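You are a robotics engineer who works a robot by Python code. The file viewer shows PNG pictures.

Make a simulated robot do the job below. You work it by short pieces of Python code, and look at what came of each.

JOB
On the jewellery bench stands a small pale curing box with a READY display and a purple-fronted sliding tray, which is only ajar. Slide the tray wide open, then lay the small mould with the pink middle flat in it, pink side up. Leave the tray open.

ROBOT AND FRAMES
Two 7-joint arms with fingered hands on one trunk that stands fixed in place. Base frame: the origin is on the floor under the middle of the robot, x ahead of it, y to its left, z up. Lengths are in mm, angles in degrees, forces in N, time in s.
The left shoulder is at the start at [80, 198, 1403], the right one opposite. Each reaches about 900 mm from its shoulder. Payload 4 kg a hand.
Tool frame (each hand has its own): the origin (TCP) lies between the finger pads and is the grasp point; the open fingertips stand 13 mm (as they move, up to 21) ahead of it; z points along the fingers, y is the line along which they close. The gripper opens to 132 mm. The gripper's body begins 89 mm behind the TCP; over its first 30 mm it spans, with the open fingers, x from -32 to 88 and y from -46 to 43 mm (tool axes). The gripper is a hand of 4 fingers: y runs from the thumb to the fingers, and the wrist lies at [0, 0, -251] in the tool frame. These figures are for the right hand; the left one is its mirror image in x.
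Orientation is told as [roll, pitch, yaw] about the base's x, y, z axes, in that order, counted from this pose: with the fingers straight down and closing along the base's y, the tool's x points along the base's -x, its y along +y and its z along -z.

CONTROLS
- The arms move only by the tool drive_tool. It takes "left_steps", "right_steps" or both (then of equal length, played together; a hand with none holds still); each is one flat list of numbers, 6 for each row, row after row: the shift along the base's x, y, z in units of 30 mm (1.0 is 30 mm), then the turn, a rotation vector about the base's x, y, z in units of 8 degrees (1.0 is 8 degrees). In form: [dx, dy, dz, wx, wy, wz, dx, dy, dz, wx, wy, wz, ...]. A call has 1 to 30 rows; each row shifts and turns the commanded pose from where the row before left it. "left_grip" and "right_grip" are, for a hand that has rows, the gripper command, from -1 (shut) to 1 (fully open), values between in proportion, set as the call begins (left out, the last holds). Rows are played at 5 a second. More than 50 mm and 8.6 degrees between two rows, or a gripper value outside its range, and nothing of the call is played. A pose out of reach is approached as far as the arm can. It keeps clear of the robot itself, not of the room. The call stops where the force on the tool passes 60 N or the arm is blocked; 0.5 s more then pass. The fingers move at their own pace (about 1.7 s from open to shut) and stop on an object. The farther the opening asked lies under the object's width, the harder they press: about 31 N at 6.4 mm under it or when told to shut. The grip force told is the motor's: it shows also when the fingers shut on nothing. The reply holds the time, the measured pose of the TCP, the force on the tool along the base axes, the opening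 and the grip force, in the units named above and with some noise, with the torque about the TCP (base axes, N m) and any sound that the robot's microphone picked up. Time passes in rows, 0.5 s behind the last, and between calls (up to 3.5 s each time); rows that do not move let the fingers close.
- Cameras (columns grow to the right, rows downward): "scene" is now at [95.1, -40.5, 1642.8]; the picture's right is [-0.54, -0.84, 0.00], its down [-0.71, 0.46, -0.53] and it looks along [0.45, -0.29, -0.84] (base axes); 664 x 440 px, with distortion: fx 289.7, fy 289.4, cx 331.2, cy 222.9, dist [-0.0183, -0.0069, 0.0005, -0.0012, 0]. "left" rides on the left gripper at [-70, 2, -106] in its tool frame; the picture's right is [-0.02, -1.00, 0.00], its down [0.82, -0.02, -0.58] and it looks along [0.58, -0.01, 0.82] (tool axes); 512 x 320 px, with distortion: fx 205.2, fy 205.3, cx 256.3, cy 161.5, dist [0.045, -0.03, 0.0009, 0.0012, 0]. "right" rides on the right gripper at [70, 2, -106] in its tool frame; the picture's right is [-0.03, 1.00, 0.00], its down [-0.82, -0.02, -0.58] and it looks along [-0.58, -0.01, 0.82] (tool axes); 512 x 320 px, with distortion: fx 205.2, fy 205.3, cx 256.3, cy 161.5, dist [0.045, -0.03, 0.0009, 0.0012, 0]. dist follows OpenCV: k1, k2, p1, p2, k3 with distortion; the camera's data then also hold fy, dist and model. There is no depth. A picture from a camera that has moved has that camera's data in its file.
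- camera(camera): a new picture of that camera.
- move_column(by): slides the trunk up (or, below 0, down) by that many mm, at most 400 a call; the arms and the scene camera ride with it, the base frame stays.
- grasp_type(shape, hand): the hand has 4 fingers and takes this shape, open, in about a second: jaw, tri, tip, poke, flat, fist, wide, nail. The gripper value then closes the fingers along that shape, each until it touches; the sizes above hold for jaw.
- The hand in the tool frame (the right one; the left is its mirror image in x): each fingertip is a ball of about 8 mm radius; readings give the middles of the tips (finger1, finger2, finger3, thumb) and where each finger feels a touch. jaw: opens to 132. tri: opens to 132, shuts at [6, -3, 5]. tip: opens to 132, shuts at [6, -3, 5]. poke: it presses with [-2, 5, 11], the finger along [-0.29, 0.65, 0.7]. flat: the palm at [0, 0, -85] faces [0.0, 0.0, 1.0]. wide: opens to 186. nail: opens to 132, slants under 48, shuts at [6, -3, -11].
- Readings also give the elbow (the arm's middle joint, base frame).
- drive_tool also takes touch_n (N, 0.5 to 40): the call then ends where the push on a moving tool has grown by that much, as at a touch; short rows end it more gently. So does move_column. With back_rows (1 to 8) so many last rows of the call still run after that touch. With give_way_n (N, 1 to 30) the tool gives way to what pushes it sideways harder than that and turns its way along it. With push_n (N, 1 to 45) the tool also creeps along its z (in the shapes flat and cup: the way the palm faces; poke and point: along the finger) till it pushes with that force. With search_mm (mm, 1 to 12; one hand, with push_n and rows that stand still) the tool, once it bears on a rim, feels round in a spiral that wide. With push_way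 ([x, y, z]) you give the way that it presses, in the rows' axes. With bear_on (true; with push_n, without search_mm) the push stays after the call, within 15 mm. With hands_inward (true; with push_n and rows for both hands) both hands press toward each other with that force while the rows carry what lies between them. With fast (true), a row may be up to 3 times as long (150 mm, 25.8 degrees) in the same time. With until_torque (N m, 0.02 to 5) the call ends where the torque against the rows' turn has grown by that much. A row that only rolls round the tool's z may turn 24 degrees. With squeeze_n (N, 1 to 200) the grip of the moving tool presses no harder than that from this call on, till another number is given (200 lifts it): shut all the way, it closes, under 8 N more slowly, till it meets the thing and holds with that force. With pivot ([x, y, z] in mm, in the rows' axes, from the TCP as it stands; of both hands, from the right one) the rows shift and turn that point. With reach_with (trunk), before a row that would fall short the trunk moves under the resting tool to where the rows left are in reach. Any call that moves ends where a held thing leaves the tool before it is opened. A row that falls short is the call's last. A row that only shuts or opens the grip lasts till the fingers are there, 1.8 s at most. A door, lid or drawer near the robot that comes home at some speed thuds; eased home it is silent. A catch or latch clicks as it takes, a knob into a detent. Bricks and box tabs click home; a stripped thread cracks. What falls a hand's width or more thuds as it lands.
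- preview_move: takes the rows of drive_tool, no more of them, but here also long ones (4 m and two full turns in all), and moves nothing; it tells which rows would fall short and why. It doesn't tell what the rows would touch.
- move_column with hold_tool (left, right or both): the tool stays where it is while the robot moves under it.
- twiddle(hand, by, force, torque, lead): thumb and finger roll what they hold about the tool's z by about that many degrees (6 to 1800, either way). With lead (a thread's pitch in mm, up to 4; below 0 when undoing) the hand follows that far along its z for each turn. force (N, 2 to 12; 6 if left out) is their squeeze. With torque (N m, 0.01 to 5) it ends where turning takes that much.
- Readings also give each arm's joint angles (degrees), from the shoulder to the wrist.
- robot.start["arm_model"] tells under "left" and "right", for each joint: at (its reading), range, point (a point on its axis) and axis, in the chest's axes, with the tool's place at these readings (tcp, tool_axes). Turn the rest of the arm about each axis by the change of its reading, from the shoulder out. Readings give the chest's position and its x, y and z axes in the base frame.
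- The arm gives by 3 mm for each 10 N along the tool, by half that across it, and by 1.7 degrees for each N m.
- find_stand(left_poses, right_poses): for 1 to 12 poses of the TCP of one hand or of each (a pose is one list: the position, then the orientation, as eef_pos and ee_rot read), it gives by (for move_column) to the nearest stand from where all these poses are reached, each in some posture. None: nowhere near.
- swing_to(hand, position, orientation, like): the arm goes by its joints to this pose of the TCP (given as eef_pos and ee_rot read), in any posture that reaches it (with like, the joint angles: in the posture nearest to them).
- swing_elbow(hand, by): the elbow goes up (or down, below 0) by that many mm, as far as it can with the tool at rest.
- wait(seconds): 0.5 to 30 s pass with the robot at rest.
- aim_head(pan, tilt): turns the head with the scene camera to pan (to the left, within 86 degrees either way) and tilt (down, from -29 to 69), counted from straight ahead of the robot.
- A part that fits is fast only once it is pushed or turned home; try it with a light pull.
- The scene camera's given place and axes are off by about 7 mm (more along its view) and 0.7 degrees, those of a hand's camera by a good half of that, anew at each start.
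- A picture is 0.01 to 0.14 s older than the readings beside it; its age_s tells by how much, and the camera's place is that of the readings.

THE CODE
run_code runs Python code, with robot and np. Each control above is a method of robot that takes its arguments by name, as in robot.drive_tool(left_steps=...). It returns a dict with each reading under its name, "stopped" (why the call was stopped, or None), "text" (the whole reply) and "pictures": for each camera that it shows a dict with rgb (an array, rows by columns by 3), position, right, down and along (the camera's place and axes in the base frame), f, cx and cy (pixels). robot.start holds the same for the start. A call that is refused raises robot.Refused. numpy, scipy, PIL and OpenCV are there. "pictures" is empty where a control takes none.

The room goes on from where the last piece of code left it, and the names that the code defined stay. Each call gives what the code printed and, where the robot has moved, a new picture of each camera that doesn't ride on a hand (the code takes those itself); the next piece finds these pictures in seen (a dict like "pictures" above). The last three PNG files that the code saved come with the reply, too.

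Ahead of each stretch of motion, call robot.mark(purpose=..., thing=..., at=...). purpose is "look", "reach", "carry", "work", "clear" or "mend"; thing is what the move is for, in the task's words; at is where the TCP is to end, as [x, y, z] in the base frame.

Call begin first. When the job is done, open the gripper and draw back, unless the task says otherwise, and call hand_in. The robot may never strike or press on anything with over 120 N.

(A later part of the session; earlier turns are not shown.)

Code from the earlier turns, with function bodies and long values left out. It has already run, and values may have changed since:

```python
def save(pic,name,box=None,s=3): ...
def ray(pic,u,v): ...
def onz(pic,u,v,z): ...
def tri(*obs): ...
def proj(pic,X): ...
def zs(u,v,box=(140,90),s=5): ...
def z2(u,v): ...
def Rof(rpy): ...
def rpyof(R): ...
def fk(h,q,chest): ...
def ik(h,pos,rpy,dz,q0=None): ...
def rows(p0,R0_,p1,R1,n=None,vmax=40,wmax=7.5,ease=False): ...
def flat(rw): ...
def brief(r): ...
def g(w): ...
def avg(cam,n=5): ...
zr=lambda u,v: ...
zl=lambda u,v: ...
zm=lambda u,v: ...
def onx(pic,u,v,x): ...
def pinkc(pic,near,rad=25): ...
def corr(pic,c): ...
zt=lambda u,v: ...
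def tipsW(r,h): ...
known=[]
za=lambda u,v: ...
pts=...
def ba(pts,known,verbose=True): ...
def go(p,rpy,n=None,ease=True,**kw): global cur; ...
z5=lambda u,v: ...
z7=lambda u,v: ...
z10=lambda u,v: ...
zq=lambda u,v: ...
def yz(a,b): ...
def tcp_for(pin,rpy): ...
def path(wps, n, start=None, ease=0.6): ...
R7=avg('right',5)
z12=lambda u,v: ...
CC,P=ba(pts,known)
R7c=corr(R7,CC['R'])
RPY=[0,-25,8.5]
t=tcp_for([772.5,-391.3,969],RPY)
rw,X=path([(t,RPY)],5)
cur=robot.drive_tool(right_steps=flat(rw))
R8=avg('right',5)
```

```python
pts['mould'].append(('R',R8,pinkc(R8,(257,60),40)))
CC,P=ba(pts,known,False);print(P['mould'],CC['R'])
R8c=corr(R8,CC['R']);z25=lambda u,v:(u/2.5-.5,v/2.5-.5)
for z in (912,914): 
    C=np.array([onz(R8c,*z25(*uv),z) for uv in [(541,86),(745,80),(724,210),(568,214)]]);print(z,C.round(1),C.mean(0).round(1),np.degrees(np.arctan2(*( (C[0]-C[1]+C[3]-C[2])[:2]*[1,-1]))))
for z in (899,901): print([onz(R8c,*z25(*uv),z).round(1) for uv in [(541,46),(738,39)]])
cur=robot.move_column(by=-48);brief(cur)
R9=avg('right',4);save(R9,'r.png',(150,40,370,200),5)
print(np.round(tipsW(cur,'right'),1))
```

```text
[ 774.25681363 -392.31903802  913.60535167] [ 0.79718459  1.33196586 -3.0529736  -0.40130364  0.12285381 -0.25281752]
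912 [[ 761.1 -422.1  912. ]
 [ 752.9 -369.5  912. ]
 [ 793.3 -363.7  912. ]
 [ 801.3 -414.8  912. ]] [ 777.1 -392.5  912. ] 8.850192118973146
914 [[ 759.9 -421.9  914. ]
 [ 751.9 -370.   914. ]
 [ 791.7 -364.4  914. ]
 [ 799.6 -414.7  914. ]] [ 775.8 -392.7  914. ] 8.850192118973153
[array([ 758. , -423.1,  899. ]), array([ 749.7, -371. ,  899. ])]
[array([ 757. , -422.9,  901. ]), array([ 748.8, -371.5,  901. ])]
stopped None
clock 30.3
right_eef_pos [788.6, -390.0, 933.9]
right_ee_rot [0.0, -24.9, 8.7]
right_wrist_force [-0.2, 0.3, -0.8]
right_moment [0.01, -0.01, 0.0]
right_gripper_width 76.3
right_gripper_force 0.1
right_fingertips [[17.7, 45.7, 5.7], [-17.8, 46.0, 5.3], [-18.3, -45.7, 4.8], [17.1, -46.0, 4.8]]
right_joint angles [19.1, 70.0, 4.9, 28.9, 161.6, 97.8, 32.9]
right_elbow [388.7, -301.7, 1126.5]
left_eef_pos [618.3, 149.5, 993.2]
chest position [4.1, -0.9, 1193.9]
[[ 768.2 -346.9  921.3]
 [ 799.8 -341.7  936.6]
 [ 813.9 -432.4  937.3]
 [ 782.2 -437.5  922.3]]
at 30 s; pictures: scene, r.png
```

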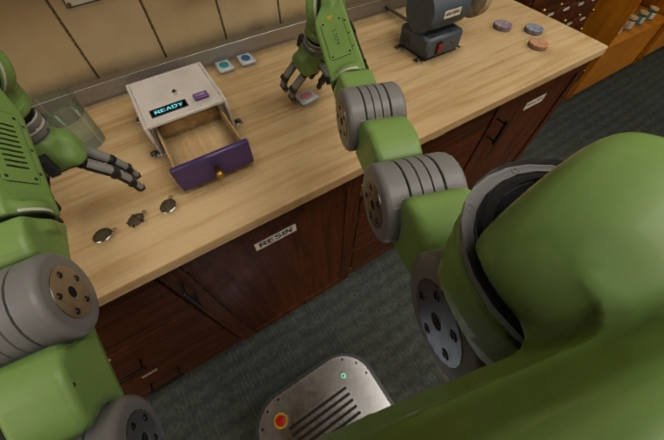

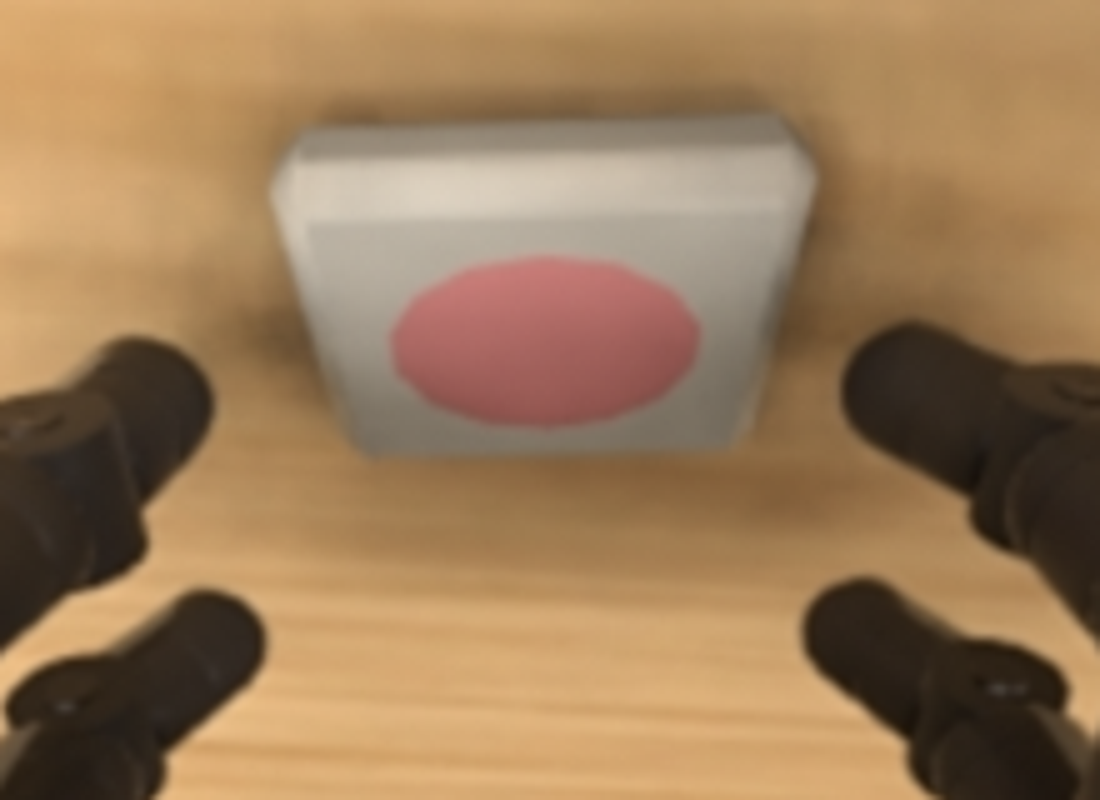

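```python
z9=lambda u,v: zs(u,v,(150,40),5)
R9c=corr(R9,CC['R'])
print('pink',tri((R8c,*pinkc(R8,(257,60),40)),(R9c,*pinkc(R9,(259,108),45))))
for n,a,b in [('bot L',(541,46),(303,129)),('bot R',(738,39),(773,114)),('top L',(541,86),(308,223)),('top R',(745,80),(785,210)),('far L',(568,214),(370,457)),('far R',(724,210),(728,450)),('mid L',(540,56),(297,160)),('mid R',(742,50),(785,146))]:
    print(n,tri((R8c,*z25(*a)),(R9c,*z9(*b))))
save(R8,'r.png',(200,5,320,95),10)
print(robot.preview_move(right_steps=flat([[0,0,-4/30,0,0,0]]*4))['text'])
```

```text
pink (array([ 779.1, -391. ,  906.6]), [1.1, 1.1])
bot L (array([ 761.4, -422.8,  892.5]), [0.9, 0.9])
bot R (array([ 749. , -369.6,  898.8]), [1.5, 1.5])
top L (array([ 766.5, -421.9,  902.8]), [1.2, 1.2])
top R (array([ 754.7, -367. ,  907.2]), [1.3, 1.3])
far L (array([ 804.8, -414.1,  907.9]), [1.0, 1.0])
far R (array([ 794.3, -361.9,  910.1]), [1.4, 1.4])
mid L (array([ 760.4, -422.6,  899.5]), [0.8, 0.8])
mid R (array([ 748.6, -369.2,  904.9]), [1.6, 1.6])
every row is in reach
right fingertips at the last pose, as now bent (base frame): [[767.0, -347.0, 906.0], [799.0, -342.0, 921.0], [813.0, -433.0, 921.0], [781.0, -438.0, 906.0]]
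at 30 s; pictures: scene, r.png
```

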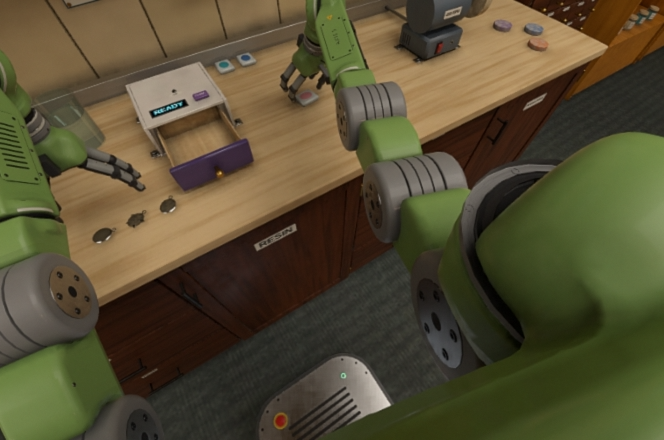

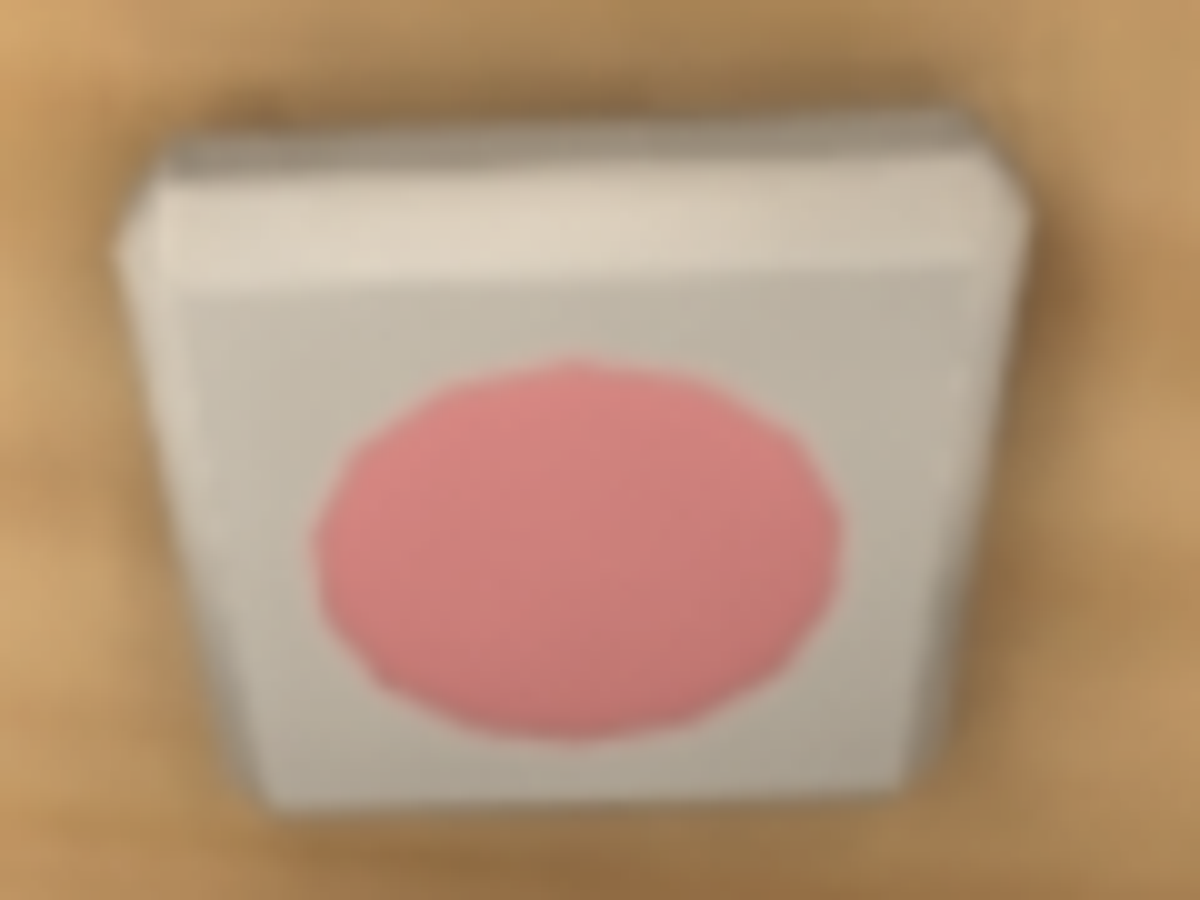

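```python
R9=avg('right',6)
print(R8['position'],R9['position'],R8['along'],R9['along'])
z8=lambda u,v: zs(u,v,(200,5),10)
pts['mould'].append(('R',R9,pinkc(R9,(259,108),45)));print(pts['mould'][-1][2],z9(546,342))
pts['mTL']=[('R',R8,z8(178,295)),('R',R9,z9(308,223))]
pts['mTR']=[('R',R8,z8(975,265)),('R',R9,z9(783,210))]
pts['mFL']=[('R',R8,z8(272,812)),('R',R9,z9(370,457)),('R',R7,z12(368,568))]
pts['mFR']=[('R',R8,z8(900,792)),('R',R9,z9(728,450)),('R',R7,z12(828,540))]
pts['mBL']=[('R',R8,z8(175,140)),('R',R9,z9(303,129))]
pts['mBR']=[('R',R8,z8(955,107)),('R',R9,z9(773,114))]
CC,P=ba(pts,known)
print(np.mean([P[k] for k in('mTL','mTR','mFL','mFR')],0))
R9c=corr(R9,CC['R'])
for z in (908,910,912): print(np.mean([onz(R9c,*z9(*uv),z) for uv in [(308,223),(783,210),(370,457),(728,450)]],0))
print((proj(R9c,tipsW(cur,'right'))+.5-[150,40])*5)
```

```text
[ 683.1 -407.7 1049.1] [ 680.1 -406.1 1002.2] [ 0.8597  0.1165 -0.4974] [ 0.8604  0.1162 -0.4962]
(np.float64(258.64746399499063), np.float64(108.05886036318097)) (258.7, 107.9)
cost 35.17652001989666 {'S': array([ 1.14,  1.01,  3.55, -0.44,  0.01, -0.15]), 'L': array([ 0.47,  2.03,  1.84, -0.46, -0.05, -0.02]), 'R': array([-0.22,  1.98, -3.39, -0.15,  0.5 ,  0.04])}
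knob [703.1 -71.4 942. ] [1.8 0.8 1.1] [[-0.7, 0.5], [0.1, 0.1], [0.2, -0.2], [0.2, 0.2], [0.6, -0.5]]
p1 [612.1 203.2 896.1] [2.  1.6 3.5] [[-0.2, 0.1], [0.3, -0.1]]
p2 [612.  132.3 898.9] [1.9 1.4 3.2] [[0.0, -0.0], [-0.0, 0.0]]
p3 [612.   61.2 896.9] [1.9 1.4 3.1] [[0.1, -0.2], [-0.3, 0.1]]
ring [631.7  49.3 900.4] [1.6 1.2 1.7] [[-0.2, -0.1], [-0.4, 0.6], [-0.3, 0.0]]
mould [ 774.8 -390.9  911.2] [1.6 0.8 1.5] [[-0.4, 0.1], [-0.3, 0.1], [0.8, 0.3], [0.0, 0.7], [-0.4, 0.3], [-1.2, -1.8], [-0.3, -0.1], [2.0, -1.0], [-0.6, 0.7]]
vent [868.6 -71.  990.5] [4.2 1.4 1.9] [[0.4, -0.0], [0.3, -0.1]]
btn [ 810.3 -122.1  994.6] [3.6 1.3 1.6] [[0.1, 0.0], [0.1, -0.0]]
bR [ 969.9 -170.5  987.1] [4.9 1.9 2.3] [[0.0, 0.0], [0.0, -0.0]]
bL [967.4  26.6 988.8] [4.9 1.6 2.2] [[-0.2, 0.1], [-0.1, 0.1]]
pTR [ 734.1 -160.   971.1] [3.3 1.7 1.7] [[0.4, 0.2], [1.2, 0.0]]
pTL [731.   17.1 973.6] [3.6 1.5 1.7] [[-0.4, 0.3], [-0.2, 1.0]]
pBR [ 727.8 -155.1  908.1] [5.9 1.8 4.9] [[0.6, -0.3], [0.2, -0.3]]
oTL [627.   15.5 974.7] [1.5 1.2 2.2] [[0.1, -0.0], [-0.0, 0.1]]
oTR [ 627.3 -155.9  973.7] [1.7 1.7 2.2] [[0.0, -0.0], [-0.0, 0.0]]
mTL [ 764.5 -420.8  905. ] [2.3 1.  3. ] [[1.1, 0.1], [-0.8, -0.1]]
mTR [ 754.6 -366.3  906.7] [2.1 1.5 2.9] [[2.6, -0.1], [-1.1, 0.1]]
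mFL [ 803.7 -413.4  909. ] [2.9 0.9 2.6] [[1.4, -0.1], [-0.5, 0.4], [-0.4, -0.6]]
mFR [ 793.7 -361.4  910.7] [2.4 1.2 2.3] [[1.3, -0.2], [-1.2, 0.4], [0.1, -0.3]]
mBL [ 760.4 -422.1  893.7] [2.3 0.9 3.4] [[0.7, 0.1], [-0.5, -0.1]]
mBR [ 750.5 -367.6  895.4] [2.1 1.6 3.4] [[2.9, -0.1], [-1.2, 0.1]]
[ 779.10684898 -390.50364461  907.85551099]
[ 779.05653972 -389.64146727  908.        ]
[ 776.98940276 -389.98903804  910.        ]
[ 774.9222658  -390.33660882  912.        ]
[[907.83810417 398.93668851]
 [862.62019985 633.03725425]
 [220.48879908 650.88605769]
 [160.6453501  423.20380011]]
at 30 s; pictures: none, as the robot has not moved
```

```python
rw=[[1.5/30,0.7/30,-5/30,0,0,0],[0,0,-4/30,0,0,0]]+[[0,0,-2.2/30,0,0,0]]*5+[[0,0,1.0/30,0,0,0]]
cur=robot.drive_tool(right_steps=flat(rw),touch_n=2.5,back_rows=1);brief(cur)
print(np.round(tipsW(cur,'right'),1))
R10=avg('right',4);save(R10,'r.png',(150,40,370,200),5);print(R10['position'])
```

```text
stopped None
clock 32.3
right_eef_pos [788.4, -390.8, 922.0]
right_ee_rot [0.1, -24.8, 8.6]
right_wrist_force [-0.1, -0.1, -0.3]
right_moment [0.01, -0.03, 0.03]
right_gripper_width 76.4
right_gripper_force 0.1
right_fingertips [[17.7, 45.7, 5.7], [-17.8, 46.0, 5.3], [-18.3, -45.7, 4.8], [17.1, -46.0, 4.8]]
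right_joint angles [19.0, 70.1, 3.7, 28.6, 162.5, 95.9, 33.5]
right_elbow [393.5, -305.2, 1124.5]
left_eef_pos [618.8, 149.6, 993.3]
chest position [4.6, -1.0, 1193.8]
* right joints allow a turn about the tool's z of [130.0, -200.0]
* a touch in row 5; it went on from row 8 
[[ 768.  -347.7  909.5]
 [ 799.7 -342.6  924.7]
 [ 813.7 -433.2  925.2]
 [ 782.  -438.3  910.4]]
[ 682.2 -406.3  991.2]
at 32 s; pictures: scene, r.png
```

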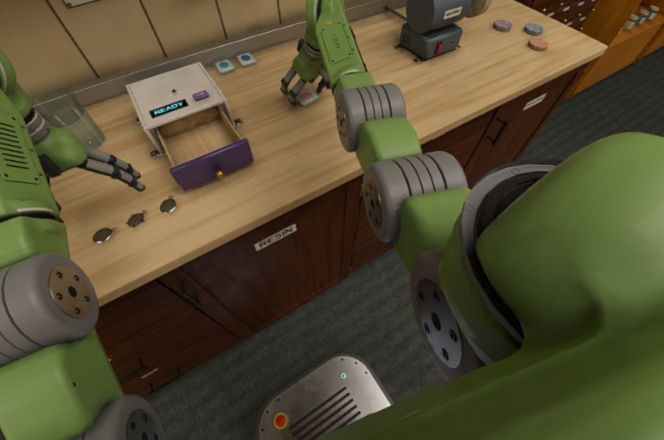

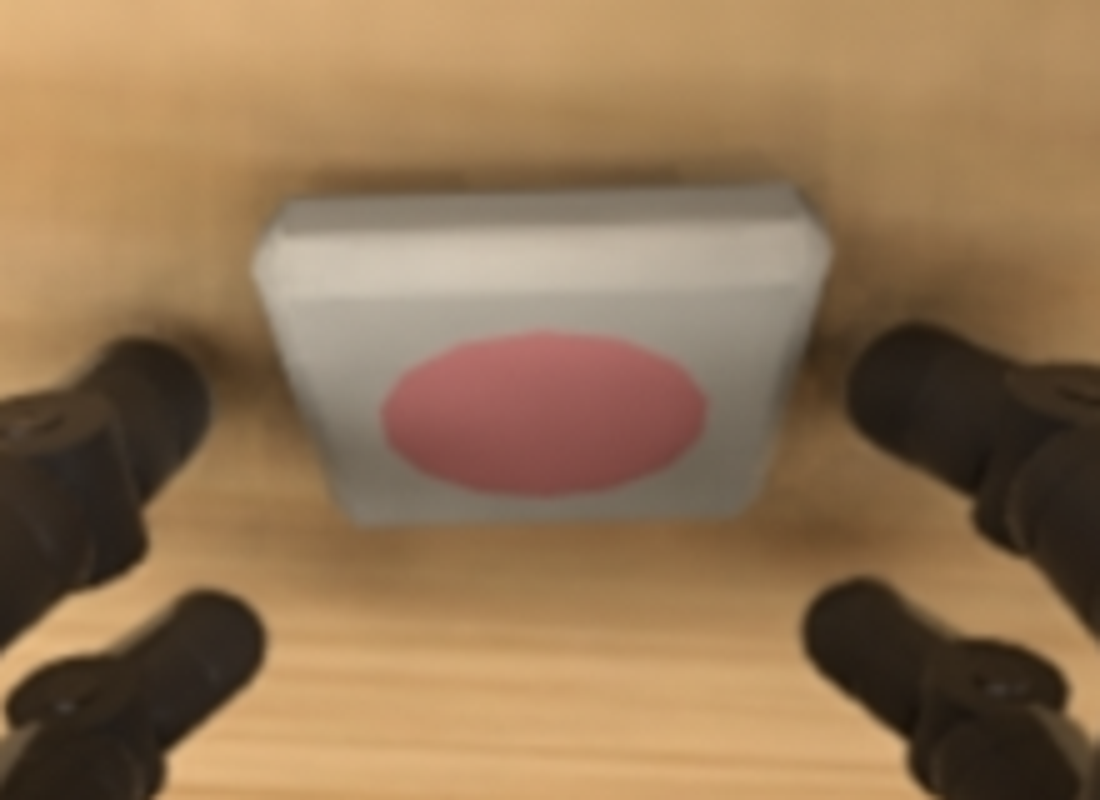

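```python
rw=[[0,0.8/30,-0.7/30,0,0,0]]+[[0]*6]*5
cur=robot.drive_tool(right_steps=flat(rw),right_grip=-1,squeeze_n=9);brief(cur)
print(np.round(tipsW(cur,'right'),1))
R11=avg('right',3);save(R11,'r.png',(150,40,370,200),5)
```

```text
stopped None
clock 33.9
right_eef_pos [790.3, -389.4, 922.5]
right_ee_rot [0.1, -24.9, 8.6]
right_wrist_force [0.5, -0.2, 2.1]
right_moment [0.04, 0.01, 0.03]
right_gripper_width 50.2
right_gripper_force 0.0
right_fingertips [[18.4, 37.4, 5.8], [-17.8, 25.4, 5.3], [-17.5, -26.3, 4.9], [17.8, -37.0, 6.2]]
right_joint angles [19.0, 70.4, 3.4, 28.3, 162.6, 95.6, 33.6]
right_elbow [389.7, -305.9, 1124.6]
left_eef_pos [618.8, 149.7, 993.3]
chest position [4.4, -0.9, 1193.9]
* left_mean force [-0.02, -0.22, -0.17]
* right_mean force [0.14, 0.19, 0.69]
* right_touch [[22.9, 36.2, 12.0], None, None, None]
* right joints allow a turn about the tool's z of [130.0, -200.0]
[[ 770.6 -354.5  909.6]
 [ 804.7 -361.5  925.2]
 [ 812.  -412.7  925.4]
 [ 782.5 -428.   909.3]]
at 34 s; pictures: scene, r.png
```

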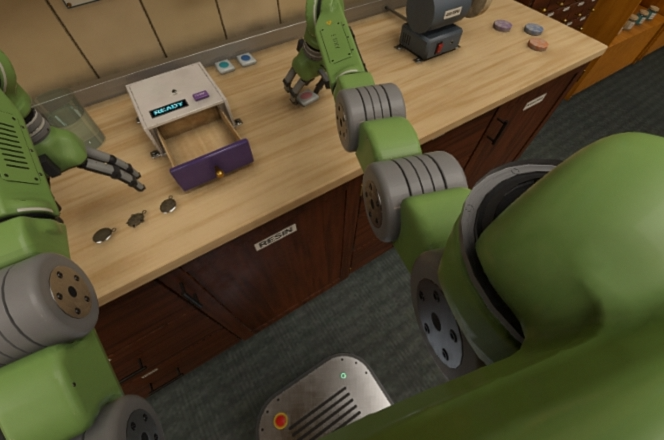

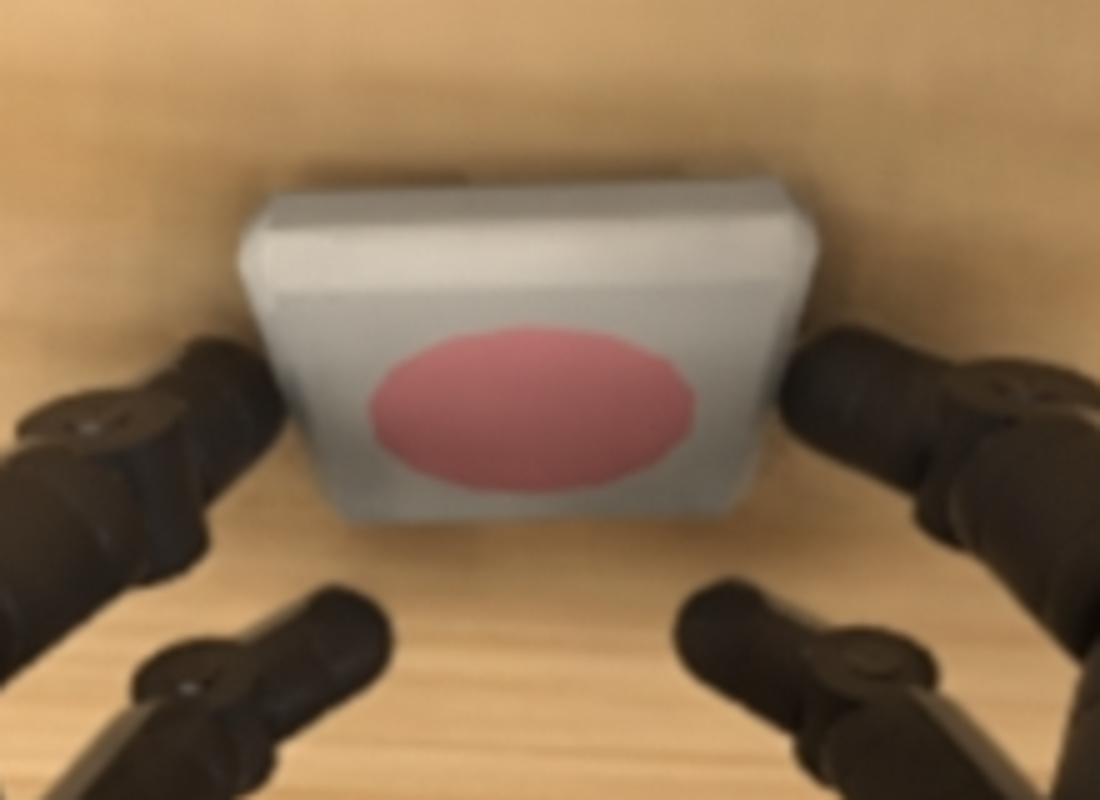

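```python
cur=robot.wait(seconds=1.0);brief(cur)
R11=avg('right',3);save(R11,'r.png',(150,40,370,200),5)
```

```text
stopped None
clock 34.9
right_eef_pos [790.2, -389.4, 922.5]
right_ee_rot [0.1, -24.9, 8.6]
right_wrist_force [-0.3, -0.2, 0.2]
right_moment [0.06, 0.05, 0.0]
right_gripper_width 40.2
right_gripper_force 0.1
right_fingertips [[18.4, 37.4, 5.8], [-17.6, 11.6, 5.8], [-17.6, -11.0, 5.4], [17.8, -37.0, 6.2]]
right_joint angles [19.0, 70.4, 3.4, 28.3, 162.6, 95.6, 33.7]
right_elbow [389.7, -305.9, 1124.6]
left_eef_pos [618.7, 149.7, 993.3]
chest position [4.4, -0.9, 1193.9]
* left_mean force [0.17, 0.18, 0.03]
* right_mean force [0.25, 0.28, 1.16]
* right_touch [[21.8, 36.2, 11.7], None, None, None]
at 35 s; pictures: scene, r.png
```

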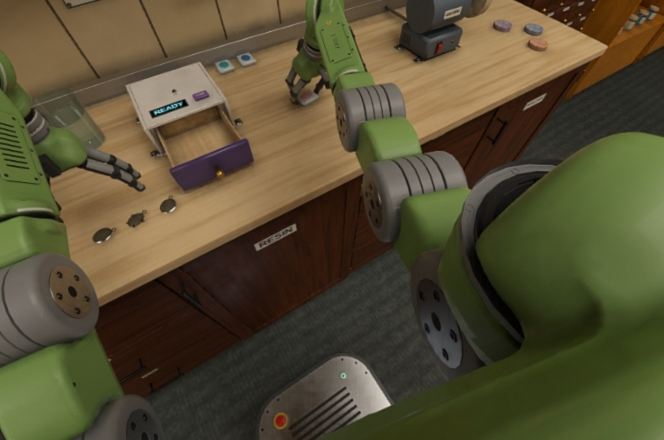

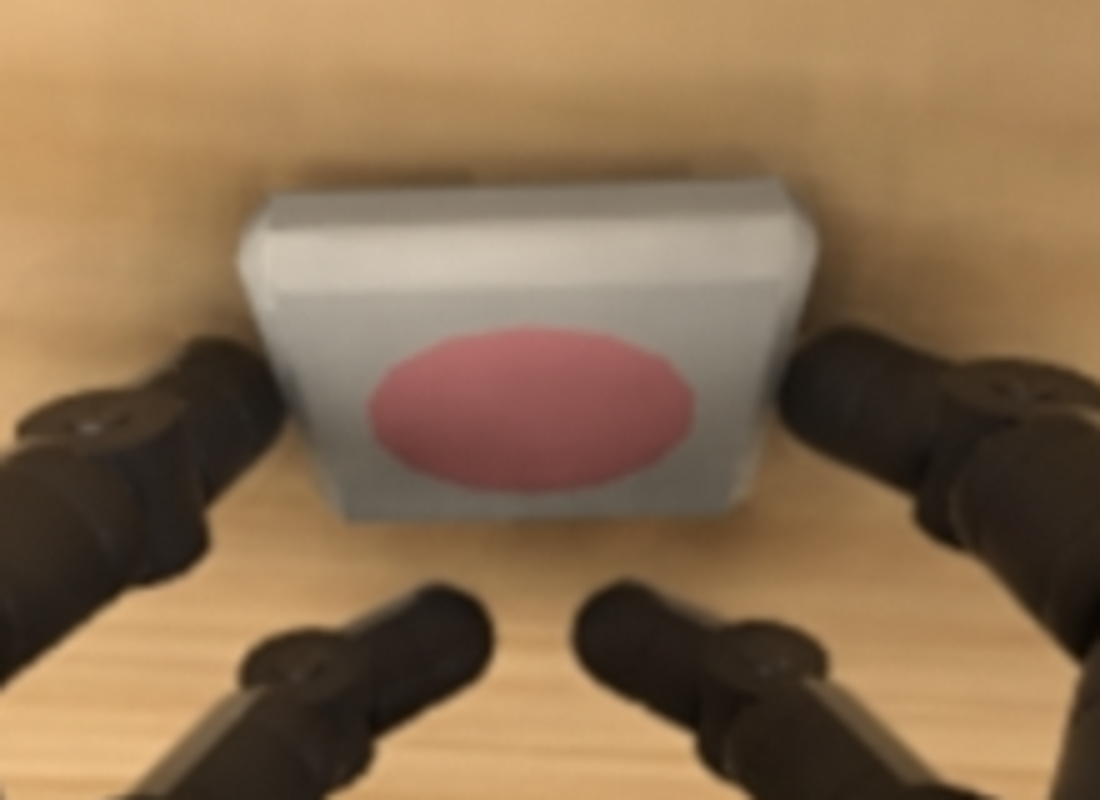

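```python
cur=robot.wait(seconds=1.0);brief(cur)
R11=avg('right',3);save(R11,'r.png',(150,40,370,200),5)
```

```text
stopped None
clock 35.9
right_eef_pos [790.2, -389.3, 922.3]
right_ee_rot [0.1, -24.9, 8.6]
right_wrist_force [0.0, 0.3, 1.5]
right_moment [0.06, 0.0, 0.0]
right_gripper_width 36.9
right_gripper_force 3.6
right_fingertips [[18.0, 37.1, 5.6], [-18.0, 6.4, 4.7], [-17.8, -6.2, 3.7], [18.5, -34.3, 4.8]]
right_joint angles [19.0, 70.4, 3.4, 28.3, 162.7, 95.6, 33.6]
right_elbow [389.7, -305.9, 1124.6]
left_eef_pos [618.8, 149.7, 993.3]
chest position [4.4, -0.9, 1193.9]
* left_mean force [-0.05, -0.24, 0.0]
* right_mean force [0.0, 0.34, 0.42]
* right_touch [[19.5, 32.0, 7.6], None, None, [18.9, -28.9, 4.2]]
at 36 s; pictures: scene, r.png
```

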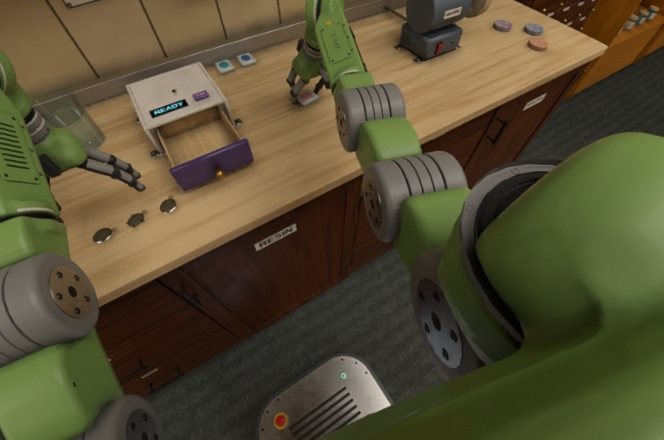

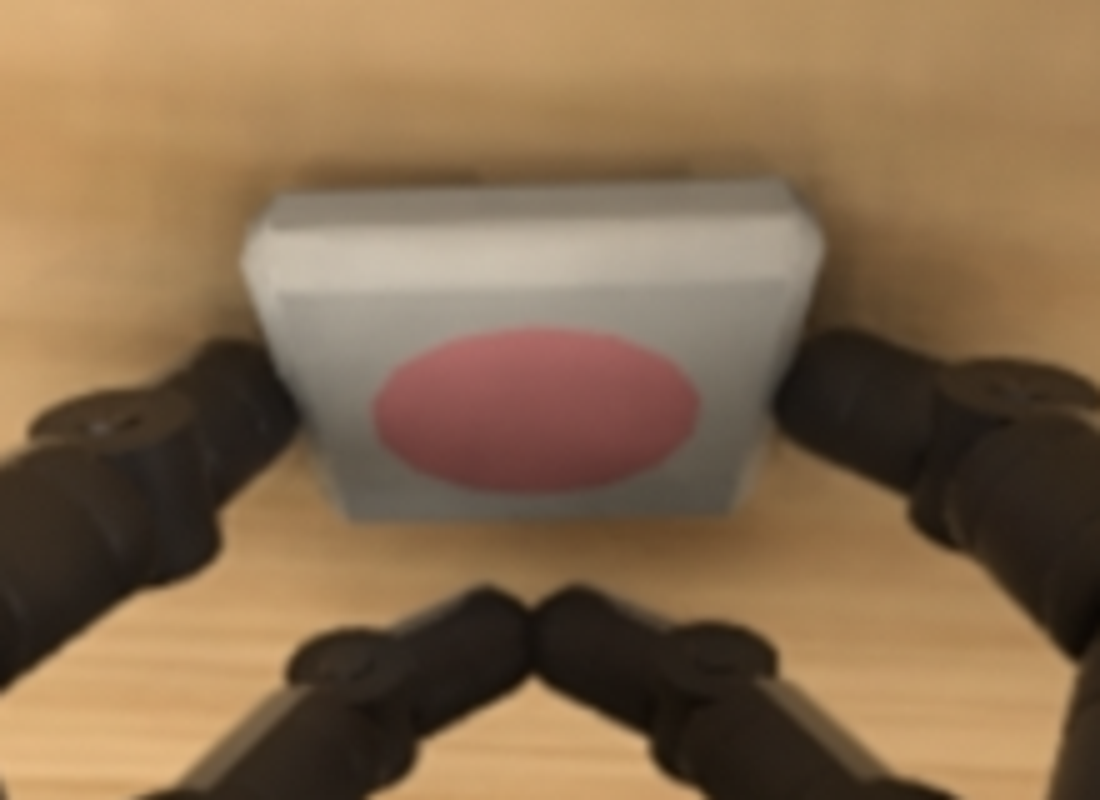

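```python
robot.mark(purpose='carry',thing='mould with the pink middle',at=[719,-72,937])
rw=[[0]*6]+[[0,0,5/30,0,0,0],[0,0,8/30,0,0,0],[-2/30,0,10/30,0,0,0],[-4/30,1/30,10/30,0,0,0]]
cur=robot.drive_tool(right_steps=flat(rw));brief(cur)
R12=avg('right',3);save(R12,'r.png',(150,40,370,200),5)
RP2=[0,-25,0]
wps=[(tcp_for([745,-350,980],[0,-25,7]),[0,-25,7]),(tcp_for([710,-240,994],[0,-25,4]),[0,-25,4]),(tcp_for([705,-72,992],RP2),RP2)]
rw,X=path(wps,12);print(X.round(0))
print(robot.preview_move(right_steps=flat(rw+[[0,0,-17/30,0,0,0]]*4))['text'])
```

```text
stopped None
clock 37.2
right_eef_pos [784.4, -388.3, 957.1]
right_ee_rot [0.0, -25.0, 8.6]
right_wrist_force [0.2, -0.4, -0.6]
right_moment [0.0, 0.0, 0.0]
right_gripper_width 36.9
right_gripper_force 4.2
right_fingertips [[18.0, 37.1, 5.6], [-18.0, 6.4, 4.7], [-17.8, -6.2, 3.7], [18.5, -34.3, 4.8]]
right_joint angles [19.1, 68.2, 8.6, 30.9, 159.3, 102.9, 31.5]
right_elbow [390.5, -302.5, 1126.4]
left_eef_pos [618.7, 149.6, 993.3]
chest position [4.5, -1.0, 1193.9]
* right_touch [[18.3, 30.7, 5.3], None, None, [17.8, -28.6, 4.7]]
* right joints allow a turn about the tool's z of [140.0, -200.0]
[[ 7.840e+02 -3.880e+02  9.570e+02  0.000e+00 -2.500e+01  9.000e+00]
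 [ 7.770e+02 -3.790e+02  9.690e+02  0.000e+00 -2.500e+01  8.000e+00]
 [ 7.670e+02 -3.640e+02  9.840e+02  0.000e+00 -2.500e+01  8.000e+00]
 [ 7.560e+02 -3.420e+02  9.940e+02  0.000e+00 -2.500e+01  7.000e+00]
 [ 7.440e+02 -3.140e+02  1.000e+03  0.000e+00 -2.500e+01  6.000e+00]
 [ 7.320e+02 -2.790e+02  1.004e+03  0.000e+00 -2.500e+01  5.000e+00]
 [ 7.240e+02 -2.430e+02  1.006e+03  0.000e+00 -2.500e+01  4.000e+00]
 [ 7.220e+02 -2.070e+02  1.006e+03  0.000e+00 -2.500e+01  3.000e+00]
 [ 7.210e+02 -1.720e+02  1.006e+03  0.000e+00 -2.500e+01  2.000e+00]
 [ 7.200e+02 -1.390e+02  1.006e+03  0.000e+00 -2.500e+01  2.000e+00]
 [ 7.190e+02 -1.110e+02  1.005e+03  0.000e+00 -2.500e+01  1.000e+00]
 [ 7.190e+02 -8.800e+01  1.005e+03  0.000e+00 -2.500e+01  0.000e+00]
 [ 7.190e+02 -7.200e+01  1.004e+03  0.000e+00 -2.500e+01 -0.000e+00]]
every row is in reach
right fingertips at the last pose, as now bent (base frame): [[704.0, -35.0, 923.0], [736.0, -66.0, 939.0], [736.0, -78.0, 939.0], [704.0, -107.0, 923.0]]
at 37 s; pictures: scene, r.png
```

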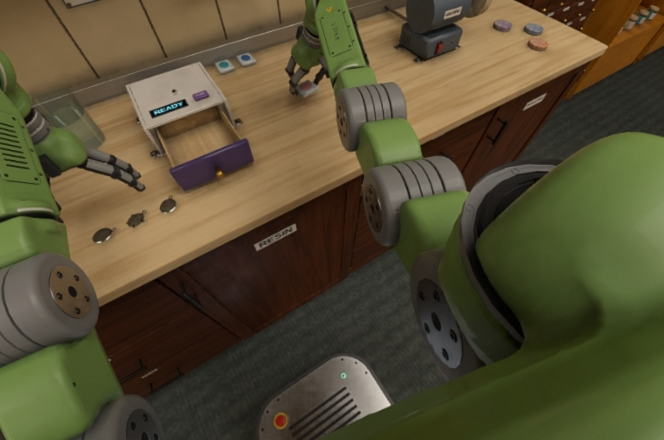

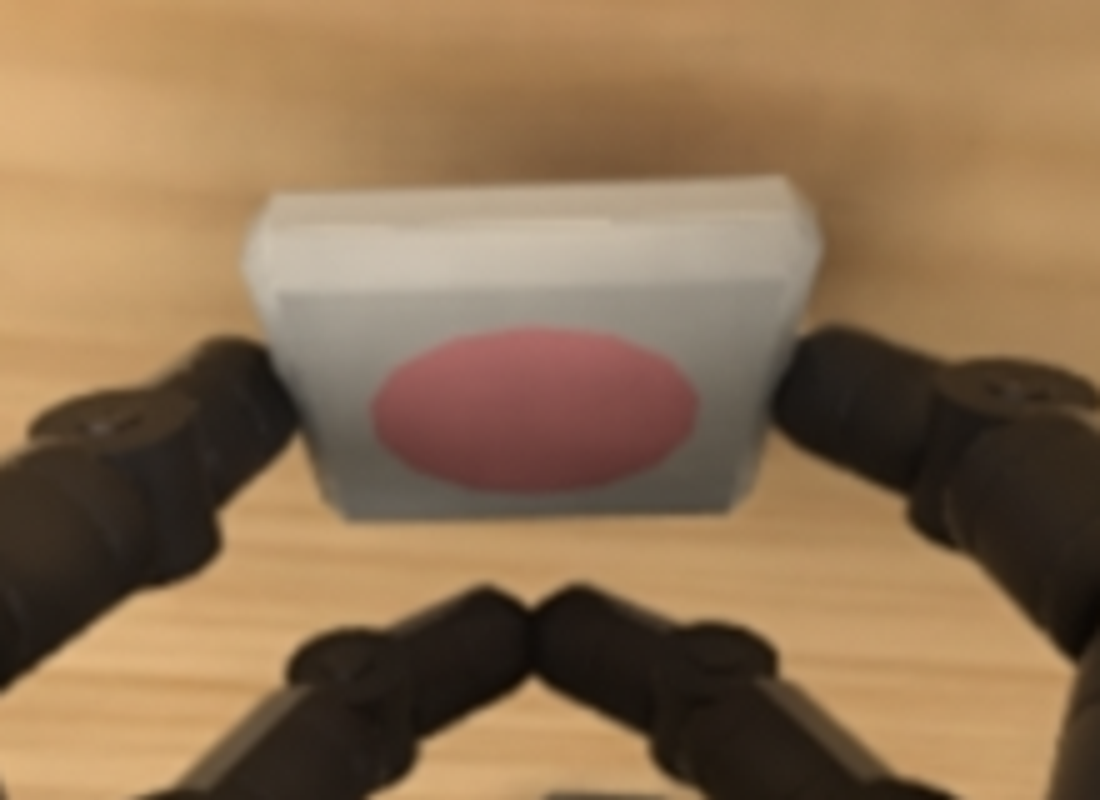

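```python
rw,X=path(wps,15,ease=0.8)
cur=robot.drive_tool(right_steps=flat(rw));brief(cur)
R13=avg('right',4);save(R13,'r.png',None,2.5)
S13=avg('scene',4);save(S13,'a.png',(110,40,310,220),5)
print(np.round(tipsW(cur,'right'),1))
```

```text
stopped None
clock 41.3
right_eef_pos [718.8, -71.6, 1002.3]
right_ee_rot [0.2, -24.9, -0.1]
right_wrist_force [0.0, -0.3, -0.4]
right_moment [0.0, 0.01, -0.02]
right_gripper_width 36.9
right_gripper_force 4.2
right_fingertips [[17.8, 36.7, 4.4], [-18.6, 6.9, 5.0], [-18.5, -5.8, 4.8], [18.1, -35.7, 5.0]]
right_joint angles [-13.3, 42.8, 33.5, 53.5, 125.4, 133.0, 51.7]
right_elbow [359.0, -131.3, 1067.5]
left_eef_pos [617.0, 151.1, 992.9]
chest position [4.8, 1.5, 1193.1]
* right_touch [[18.0, 30.3, 5.0], None, None, [17.7, -30.3, 4.8]]
* right joints allow a turn about the tool's z of [120.0, -240.0]
[[ 704.5  -34.9  990.9]
 [ 737.8  -64.7 1005.6]
 [ 737.6  -77.4 1005.7]
 [ 704.5 -107.3  990. ]]
at 41 s; pictures: scene, r.png, a.png
```

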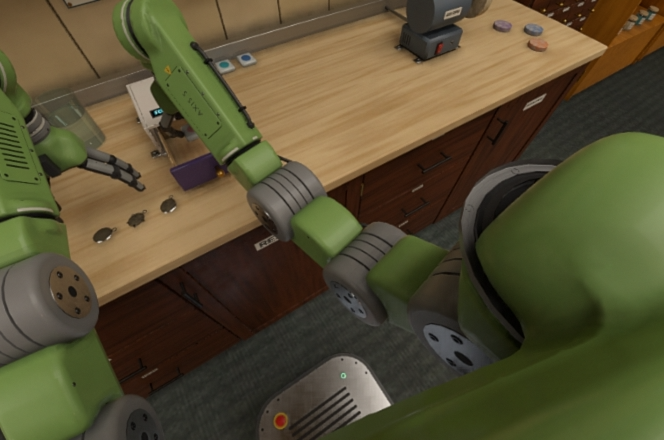

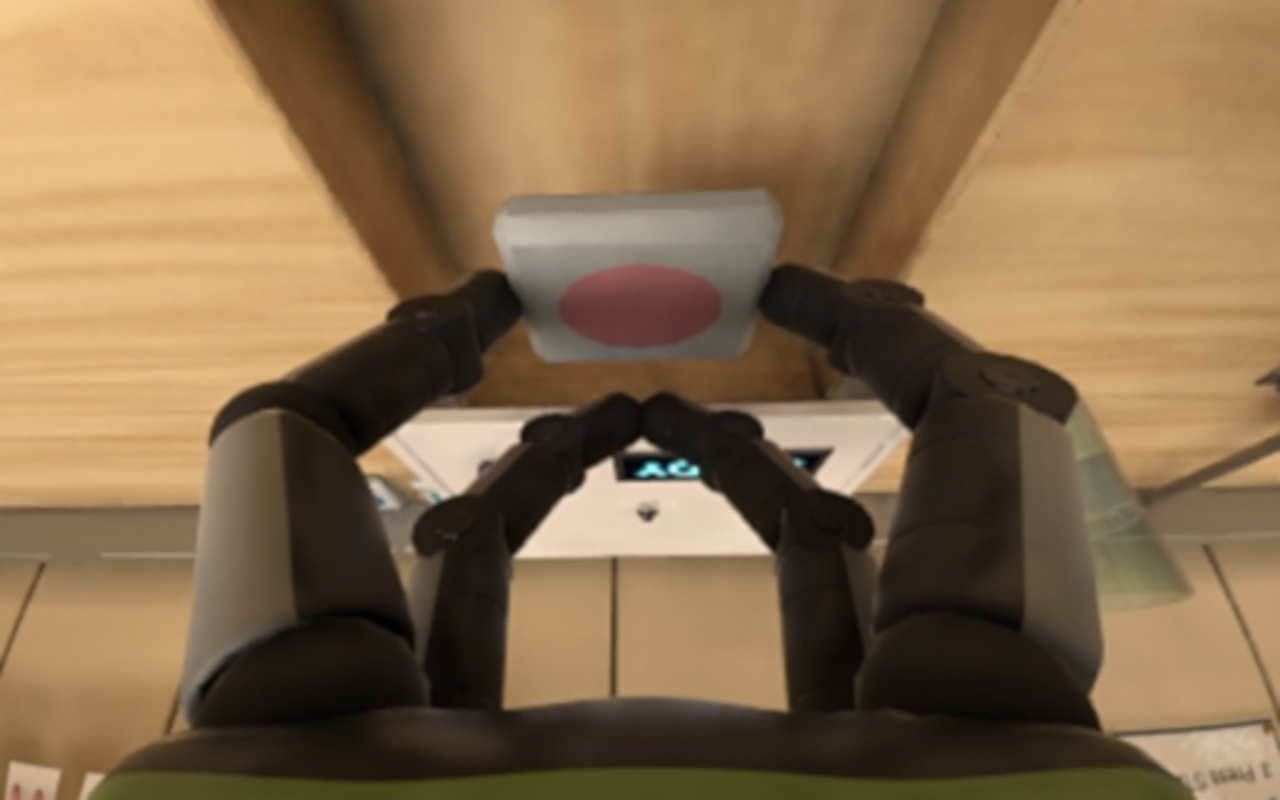

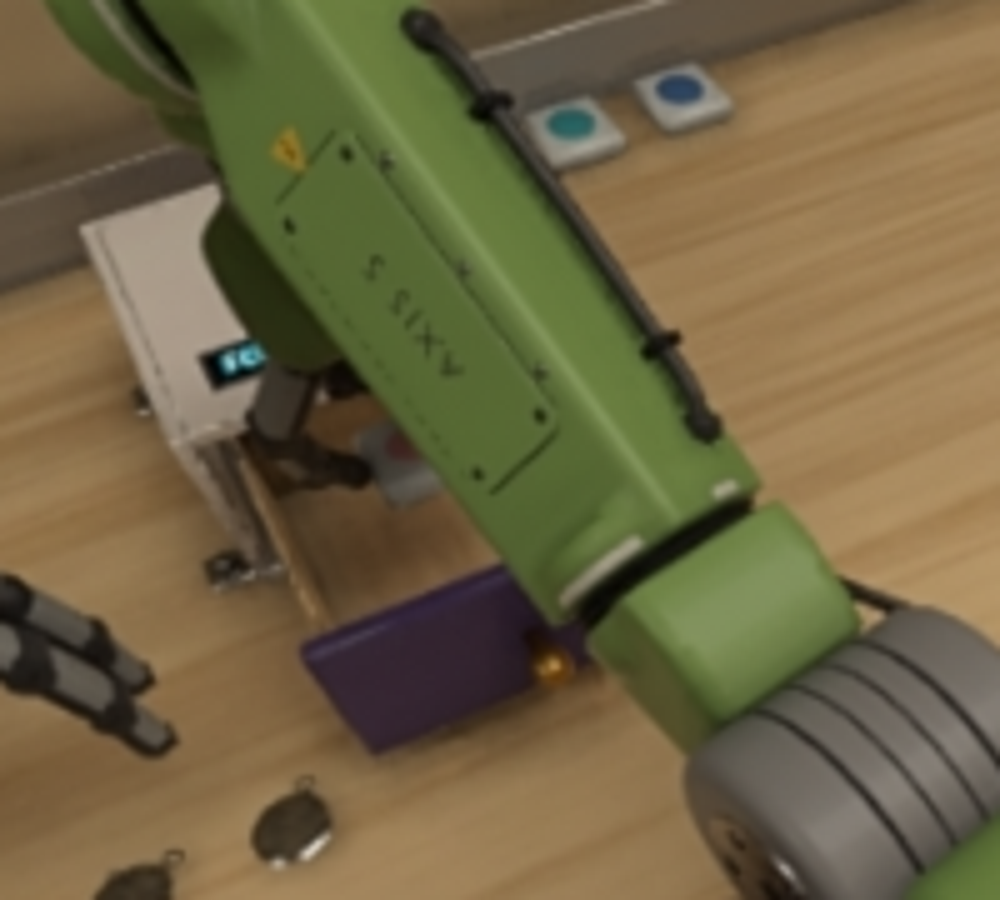

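```python
rw=[[0,0,-d/30,0,0,0] for d in (10,15,15,10)]
cur=robot.drive_tool(right_steps=flat(rw+[[0,0,-2.5/30,0,0,0]]*11),touch_n=2.2);brief(cur)
print(np.round(tipsW(cur,'right'),1))
R14=avg('right',4);save(R14,'r.png',None,2.5)
L14=avg('left',3);save(L14,'l.png',None,2)
```

```text
stopped stopped in row 10 (right hand): the force on the tool changed by as much as was asked; the commanded pose now lies on the row's line, as far along as the tool got
clock 44.9
right_eef_pos [717.9, -72.2, 942.8]
right_ee_rot [0.2, -24.8, -0.1]
right_wrist_force [0.3, -0.6, 0.6]
right_moment [-0.04, 0.01, 0.03]
right_gripper_width 37.1
right_gripper_force 5.3
right_fingertips [[17.8, 36.7, 4.4], [-16.8, 5.8, 4.5], [-18.2, -5.4, 4.0], [18.1, -35.7, 5.0]]
right_joint angles [-13.2, 38.0, 29.1, 57.9, 130.5, 125.2, 57.1]
right_elbow [342.7, -134.2, 1030.2]
left_eef_pos [617.2, 151.2, 993.0]
chest position [4.7, 1.6, 1193.0]
* right_touch [[18.3, 29.9, 4.9], None, None, [18.3, -29.9, 5.2]]
* right joints allow a turn about the tool's z of [120.0, -240.0]
* stopped in row 10 (right hand) the force on the tool changed by as much as was asked; the commanded pose now lies on the row's line, as far along as the tool got
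[[ 703.6  -35.5  931.5]
 [ 735.   -66.4  945.8]
 [ 736.1  -77.6  946.8]
 [ 703.6 -107.9  930.6]]
at 45 s; pictures: scene, r.png, l.png
```

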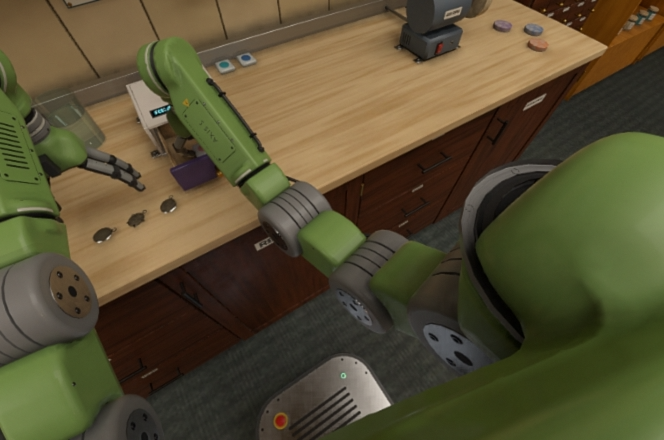

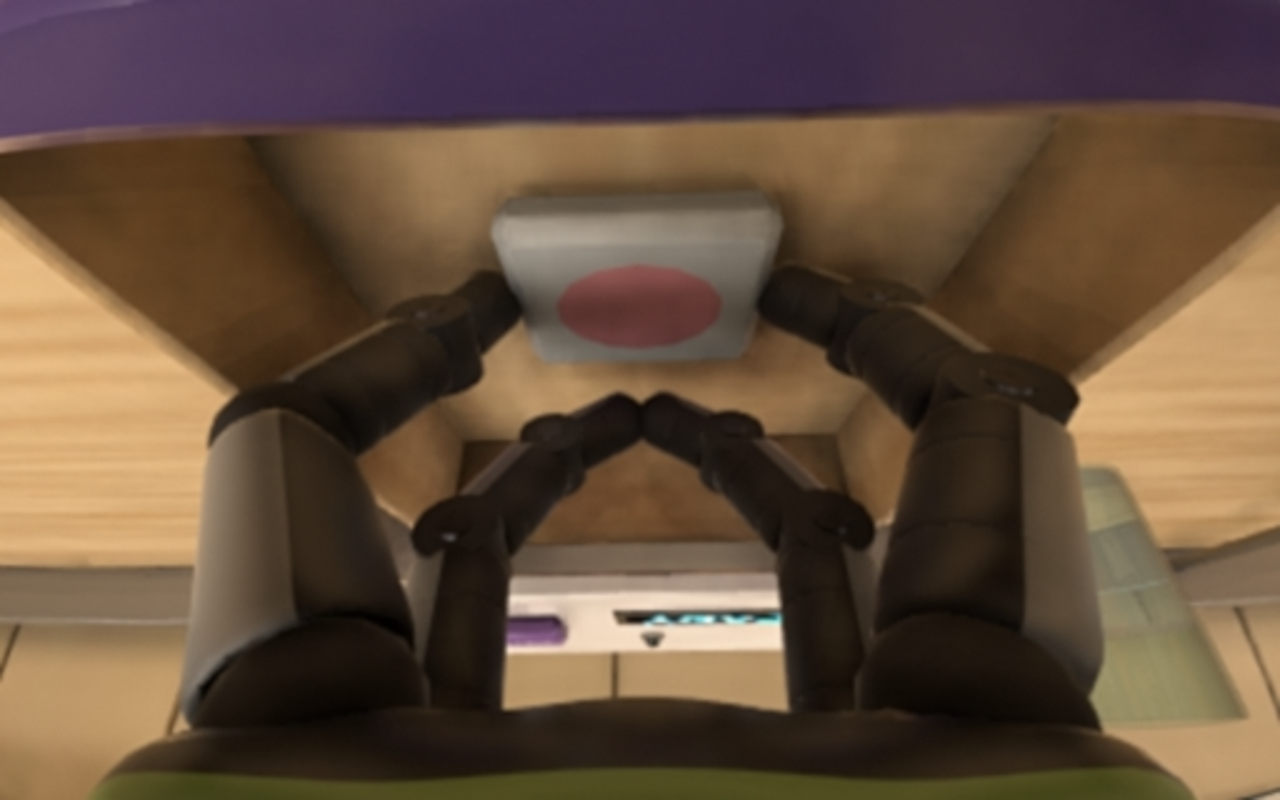

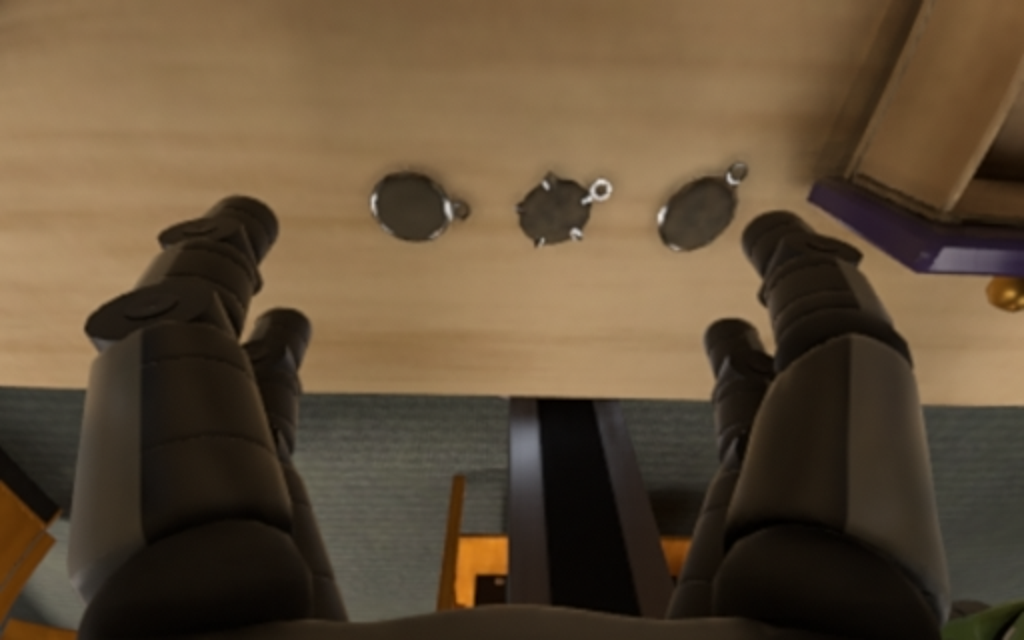

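```python
R13c=corr(R13,CC['R']);R14c=corr(R14,CC['R'])
print('right junction',yz((R13c,*z25(395,135)),(R14c,*z25(310,225))))
print('left junction',yz((R13c,*z25(888,135)),(R14c,*z25(995,208))))
for z in (915,918,921,924):
    print(z,[onz(R14c,*z25(*uv),z).round(1) for uv in [(250,140),(1058,118),(465,441),(837,434)]])
save(R14,'r.png',(150,40,370,200),5)
```

```text
right junction (array([ 707.8, -147.3,  919.4]), array([ 690.1, -147.3,  919.4]))
left junction (array([709.8,   5.1, 923.2]), array([687.7,   5.1, 923.2]))
915 [array([ 672.2, -150.5,  915. ]), array([672.7,  12.1, 915. ]), array([ 812.4, -151.7,  915. ]), array([814.6,  12.2, 915. ])]
918 [array([ 670.4, -148.2,  918. ]), array([670.8,   9.6, 918. ]), array([ 806.3, -149.3,  918. ]), array([808.5,   9.7, 918. ])]
921 [array([ 668.5, -145.8,  921. ]), array([668.9,   7.1, 921. ]), array([ 800.2, -146.9,  921. ]), array([802.3,   7.2, 921. ])]
924 [array([ 666.6, -143.5,  924. ]), array([667. ,   4.6, 924. ]), array([ 794.1, -144.5,  924. ]), array([796.1,   4.7, 924. ])]
at 45 s; pictures: r.png
```

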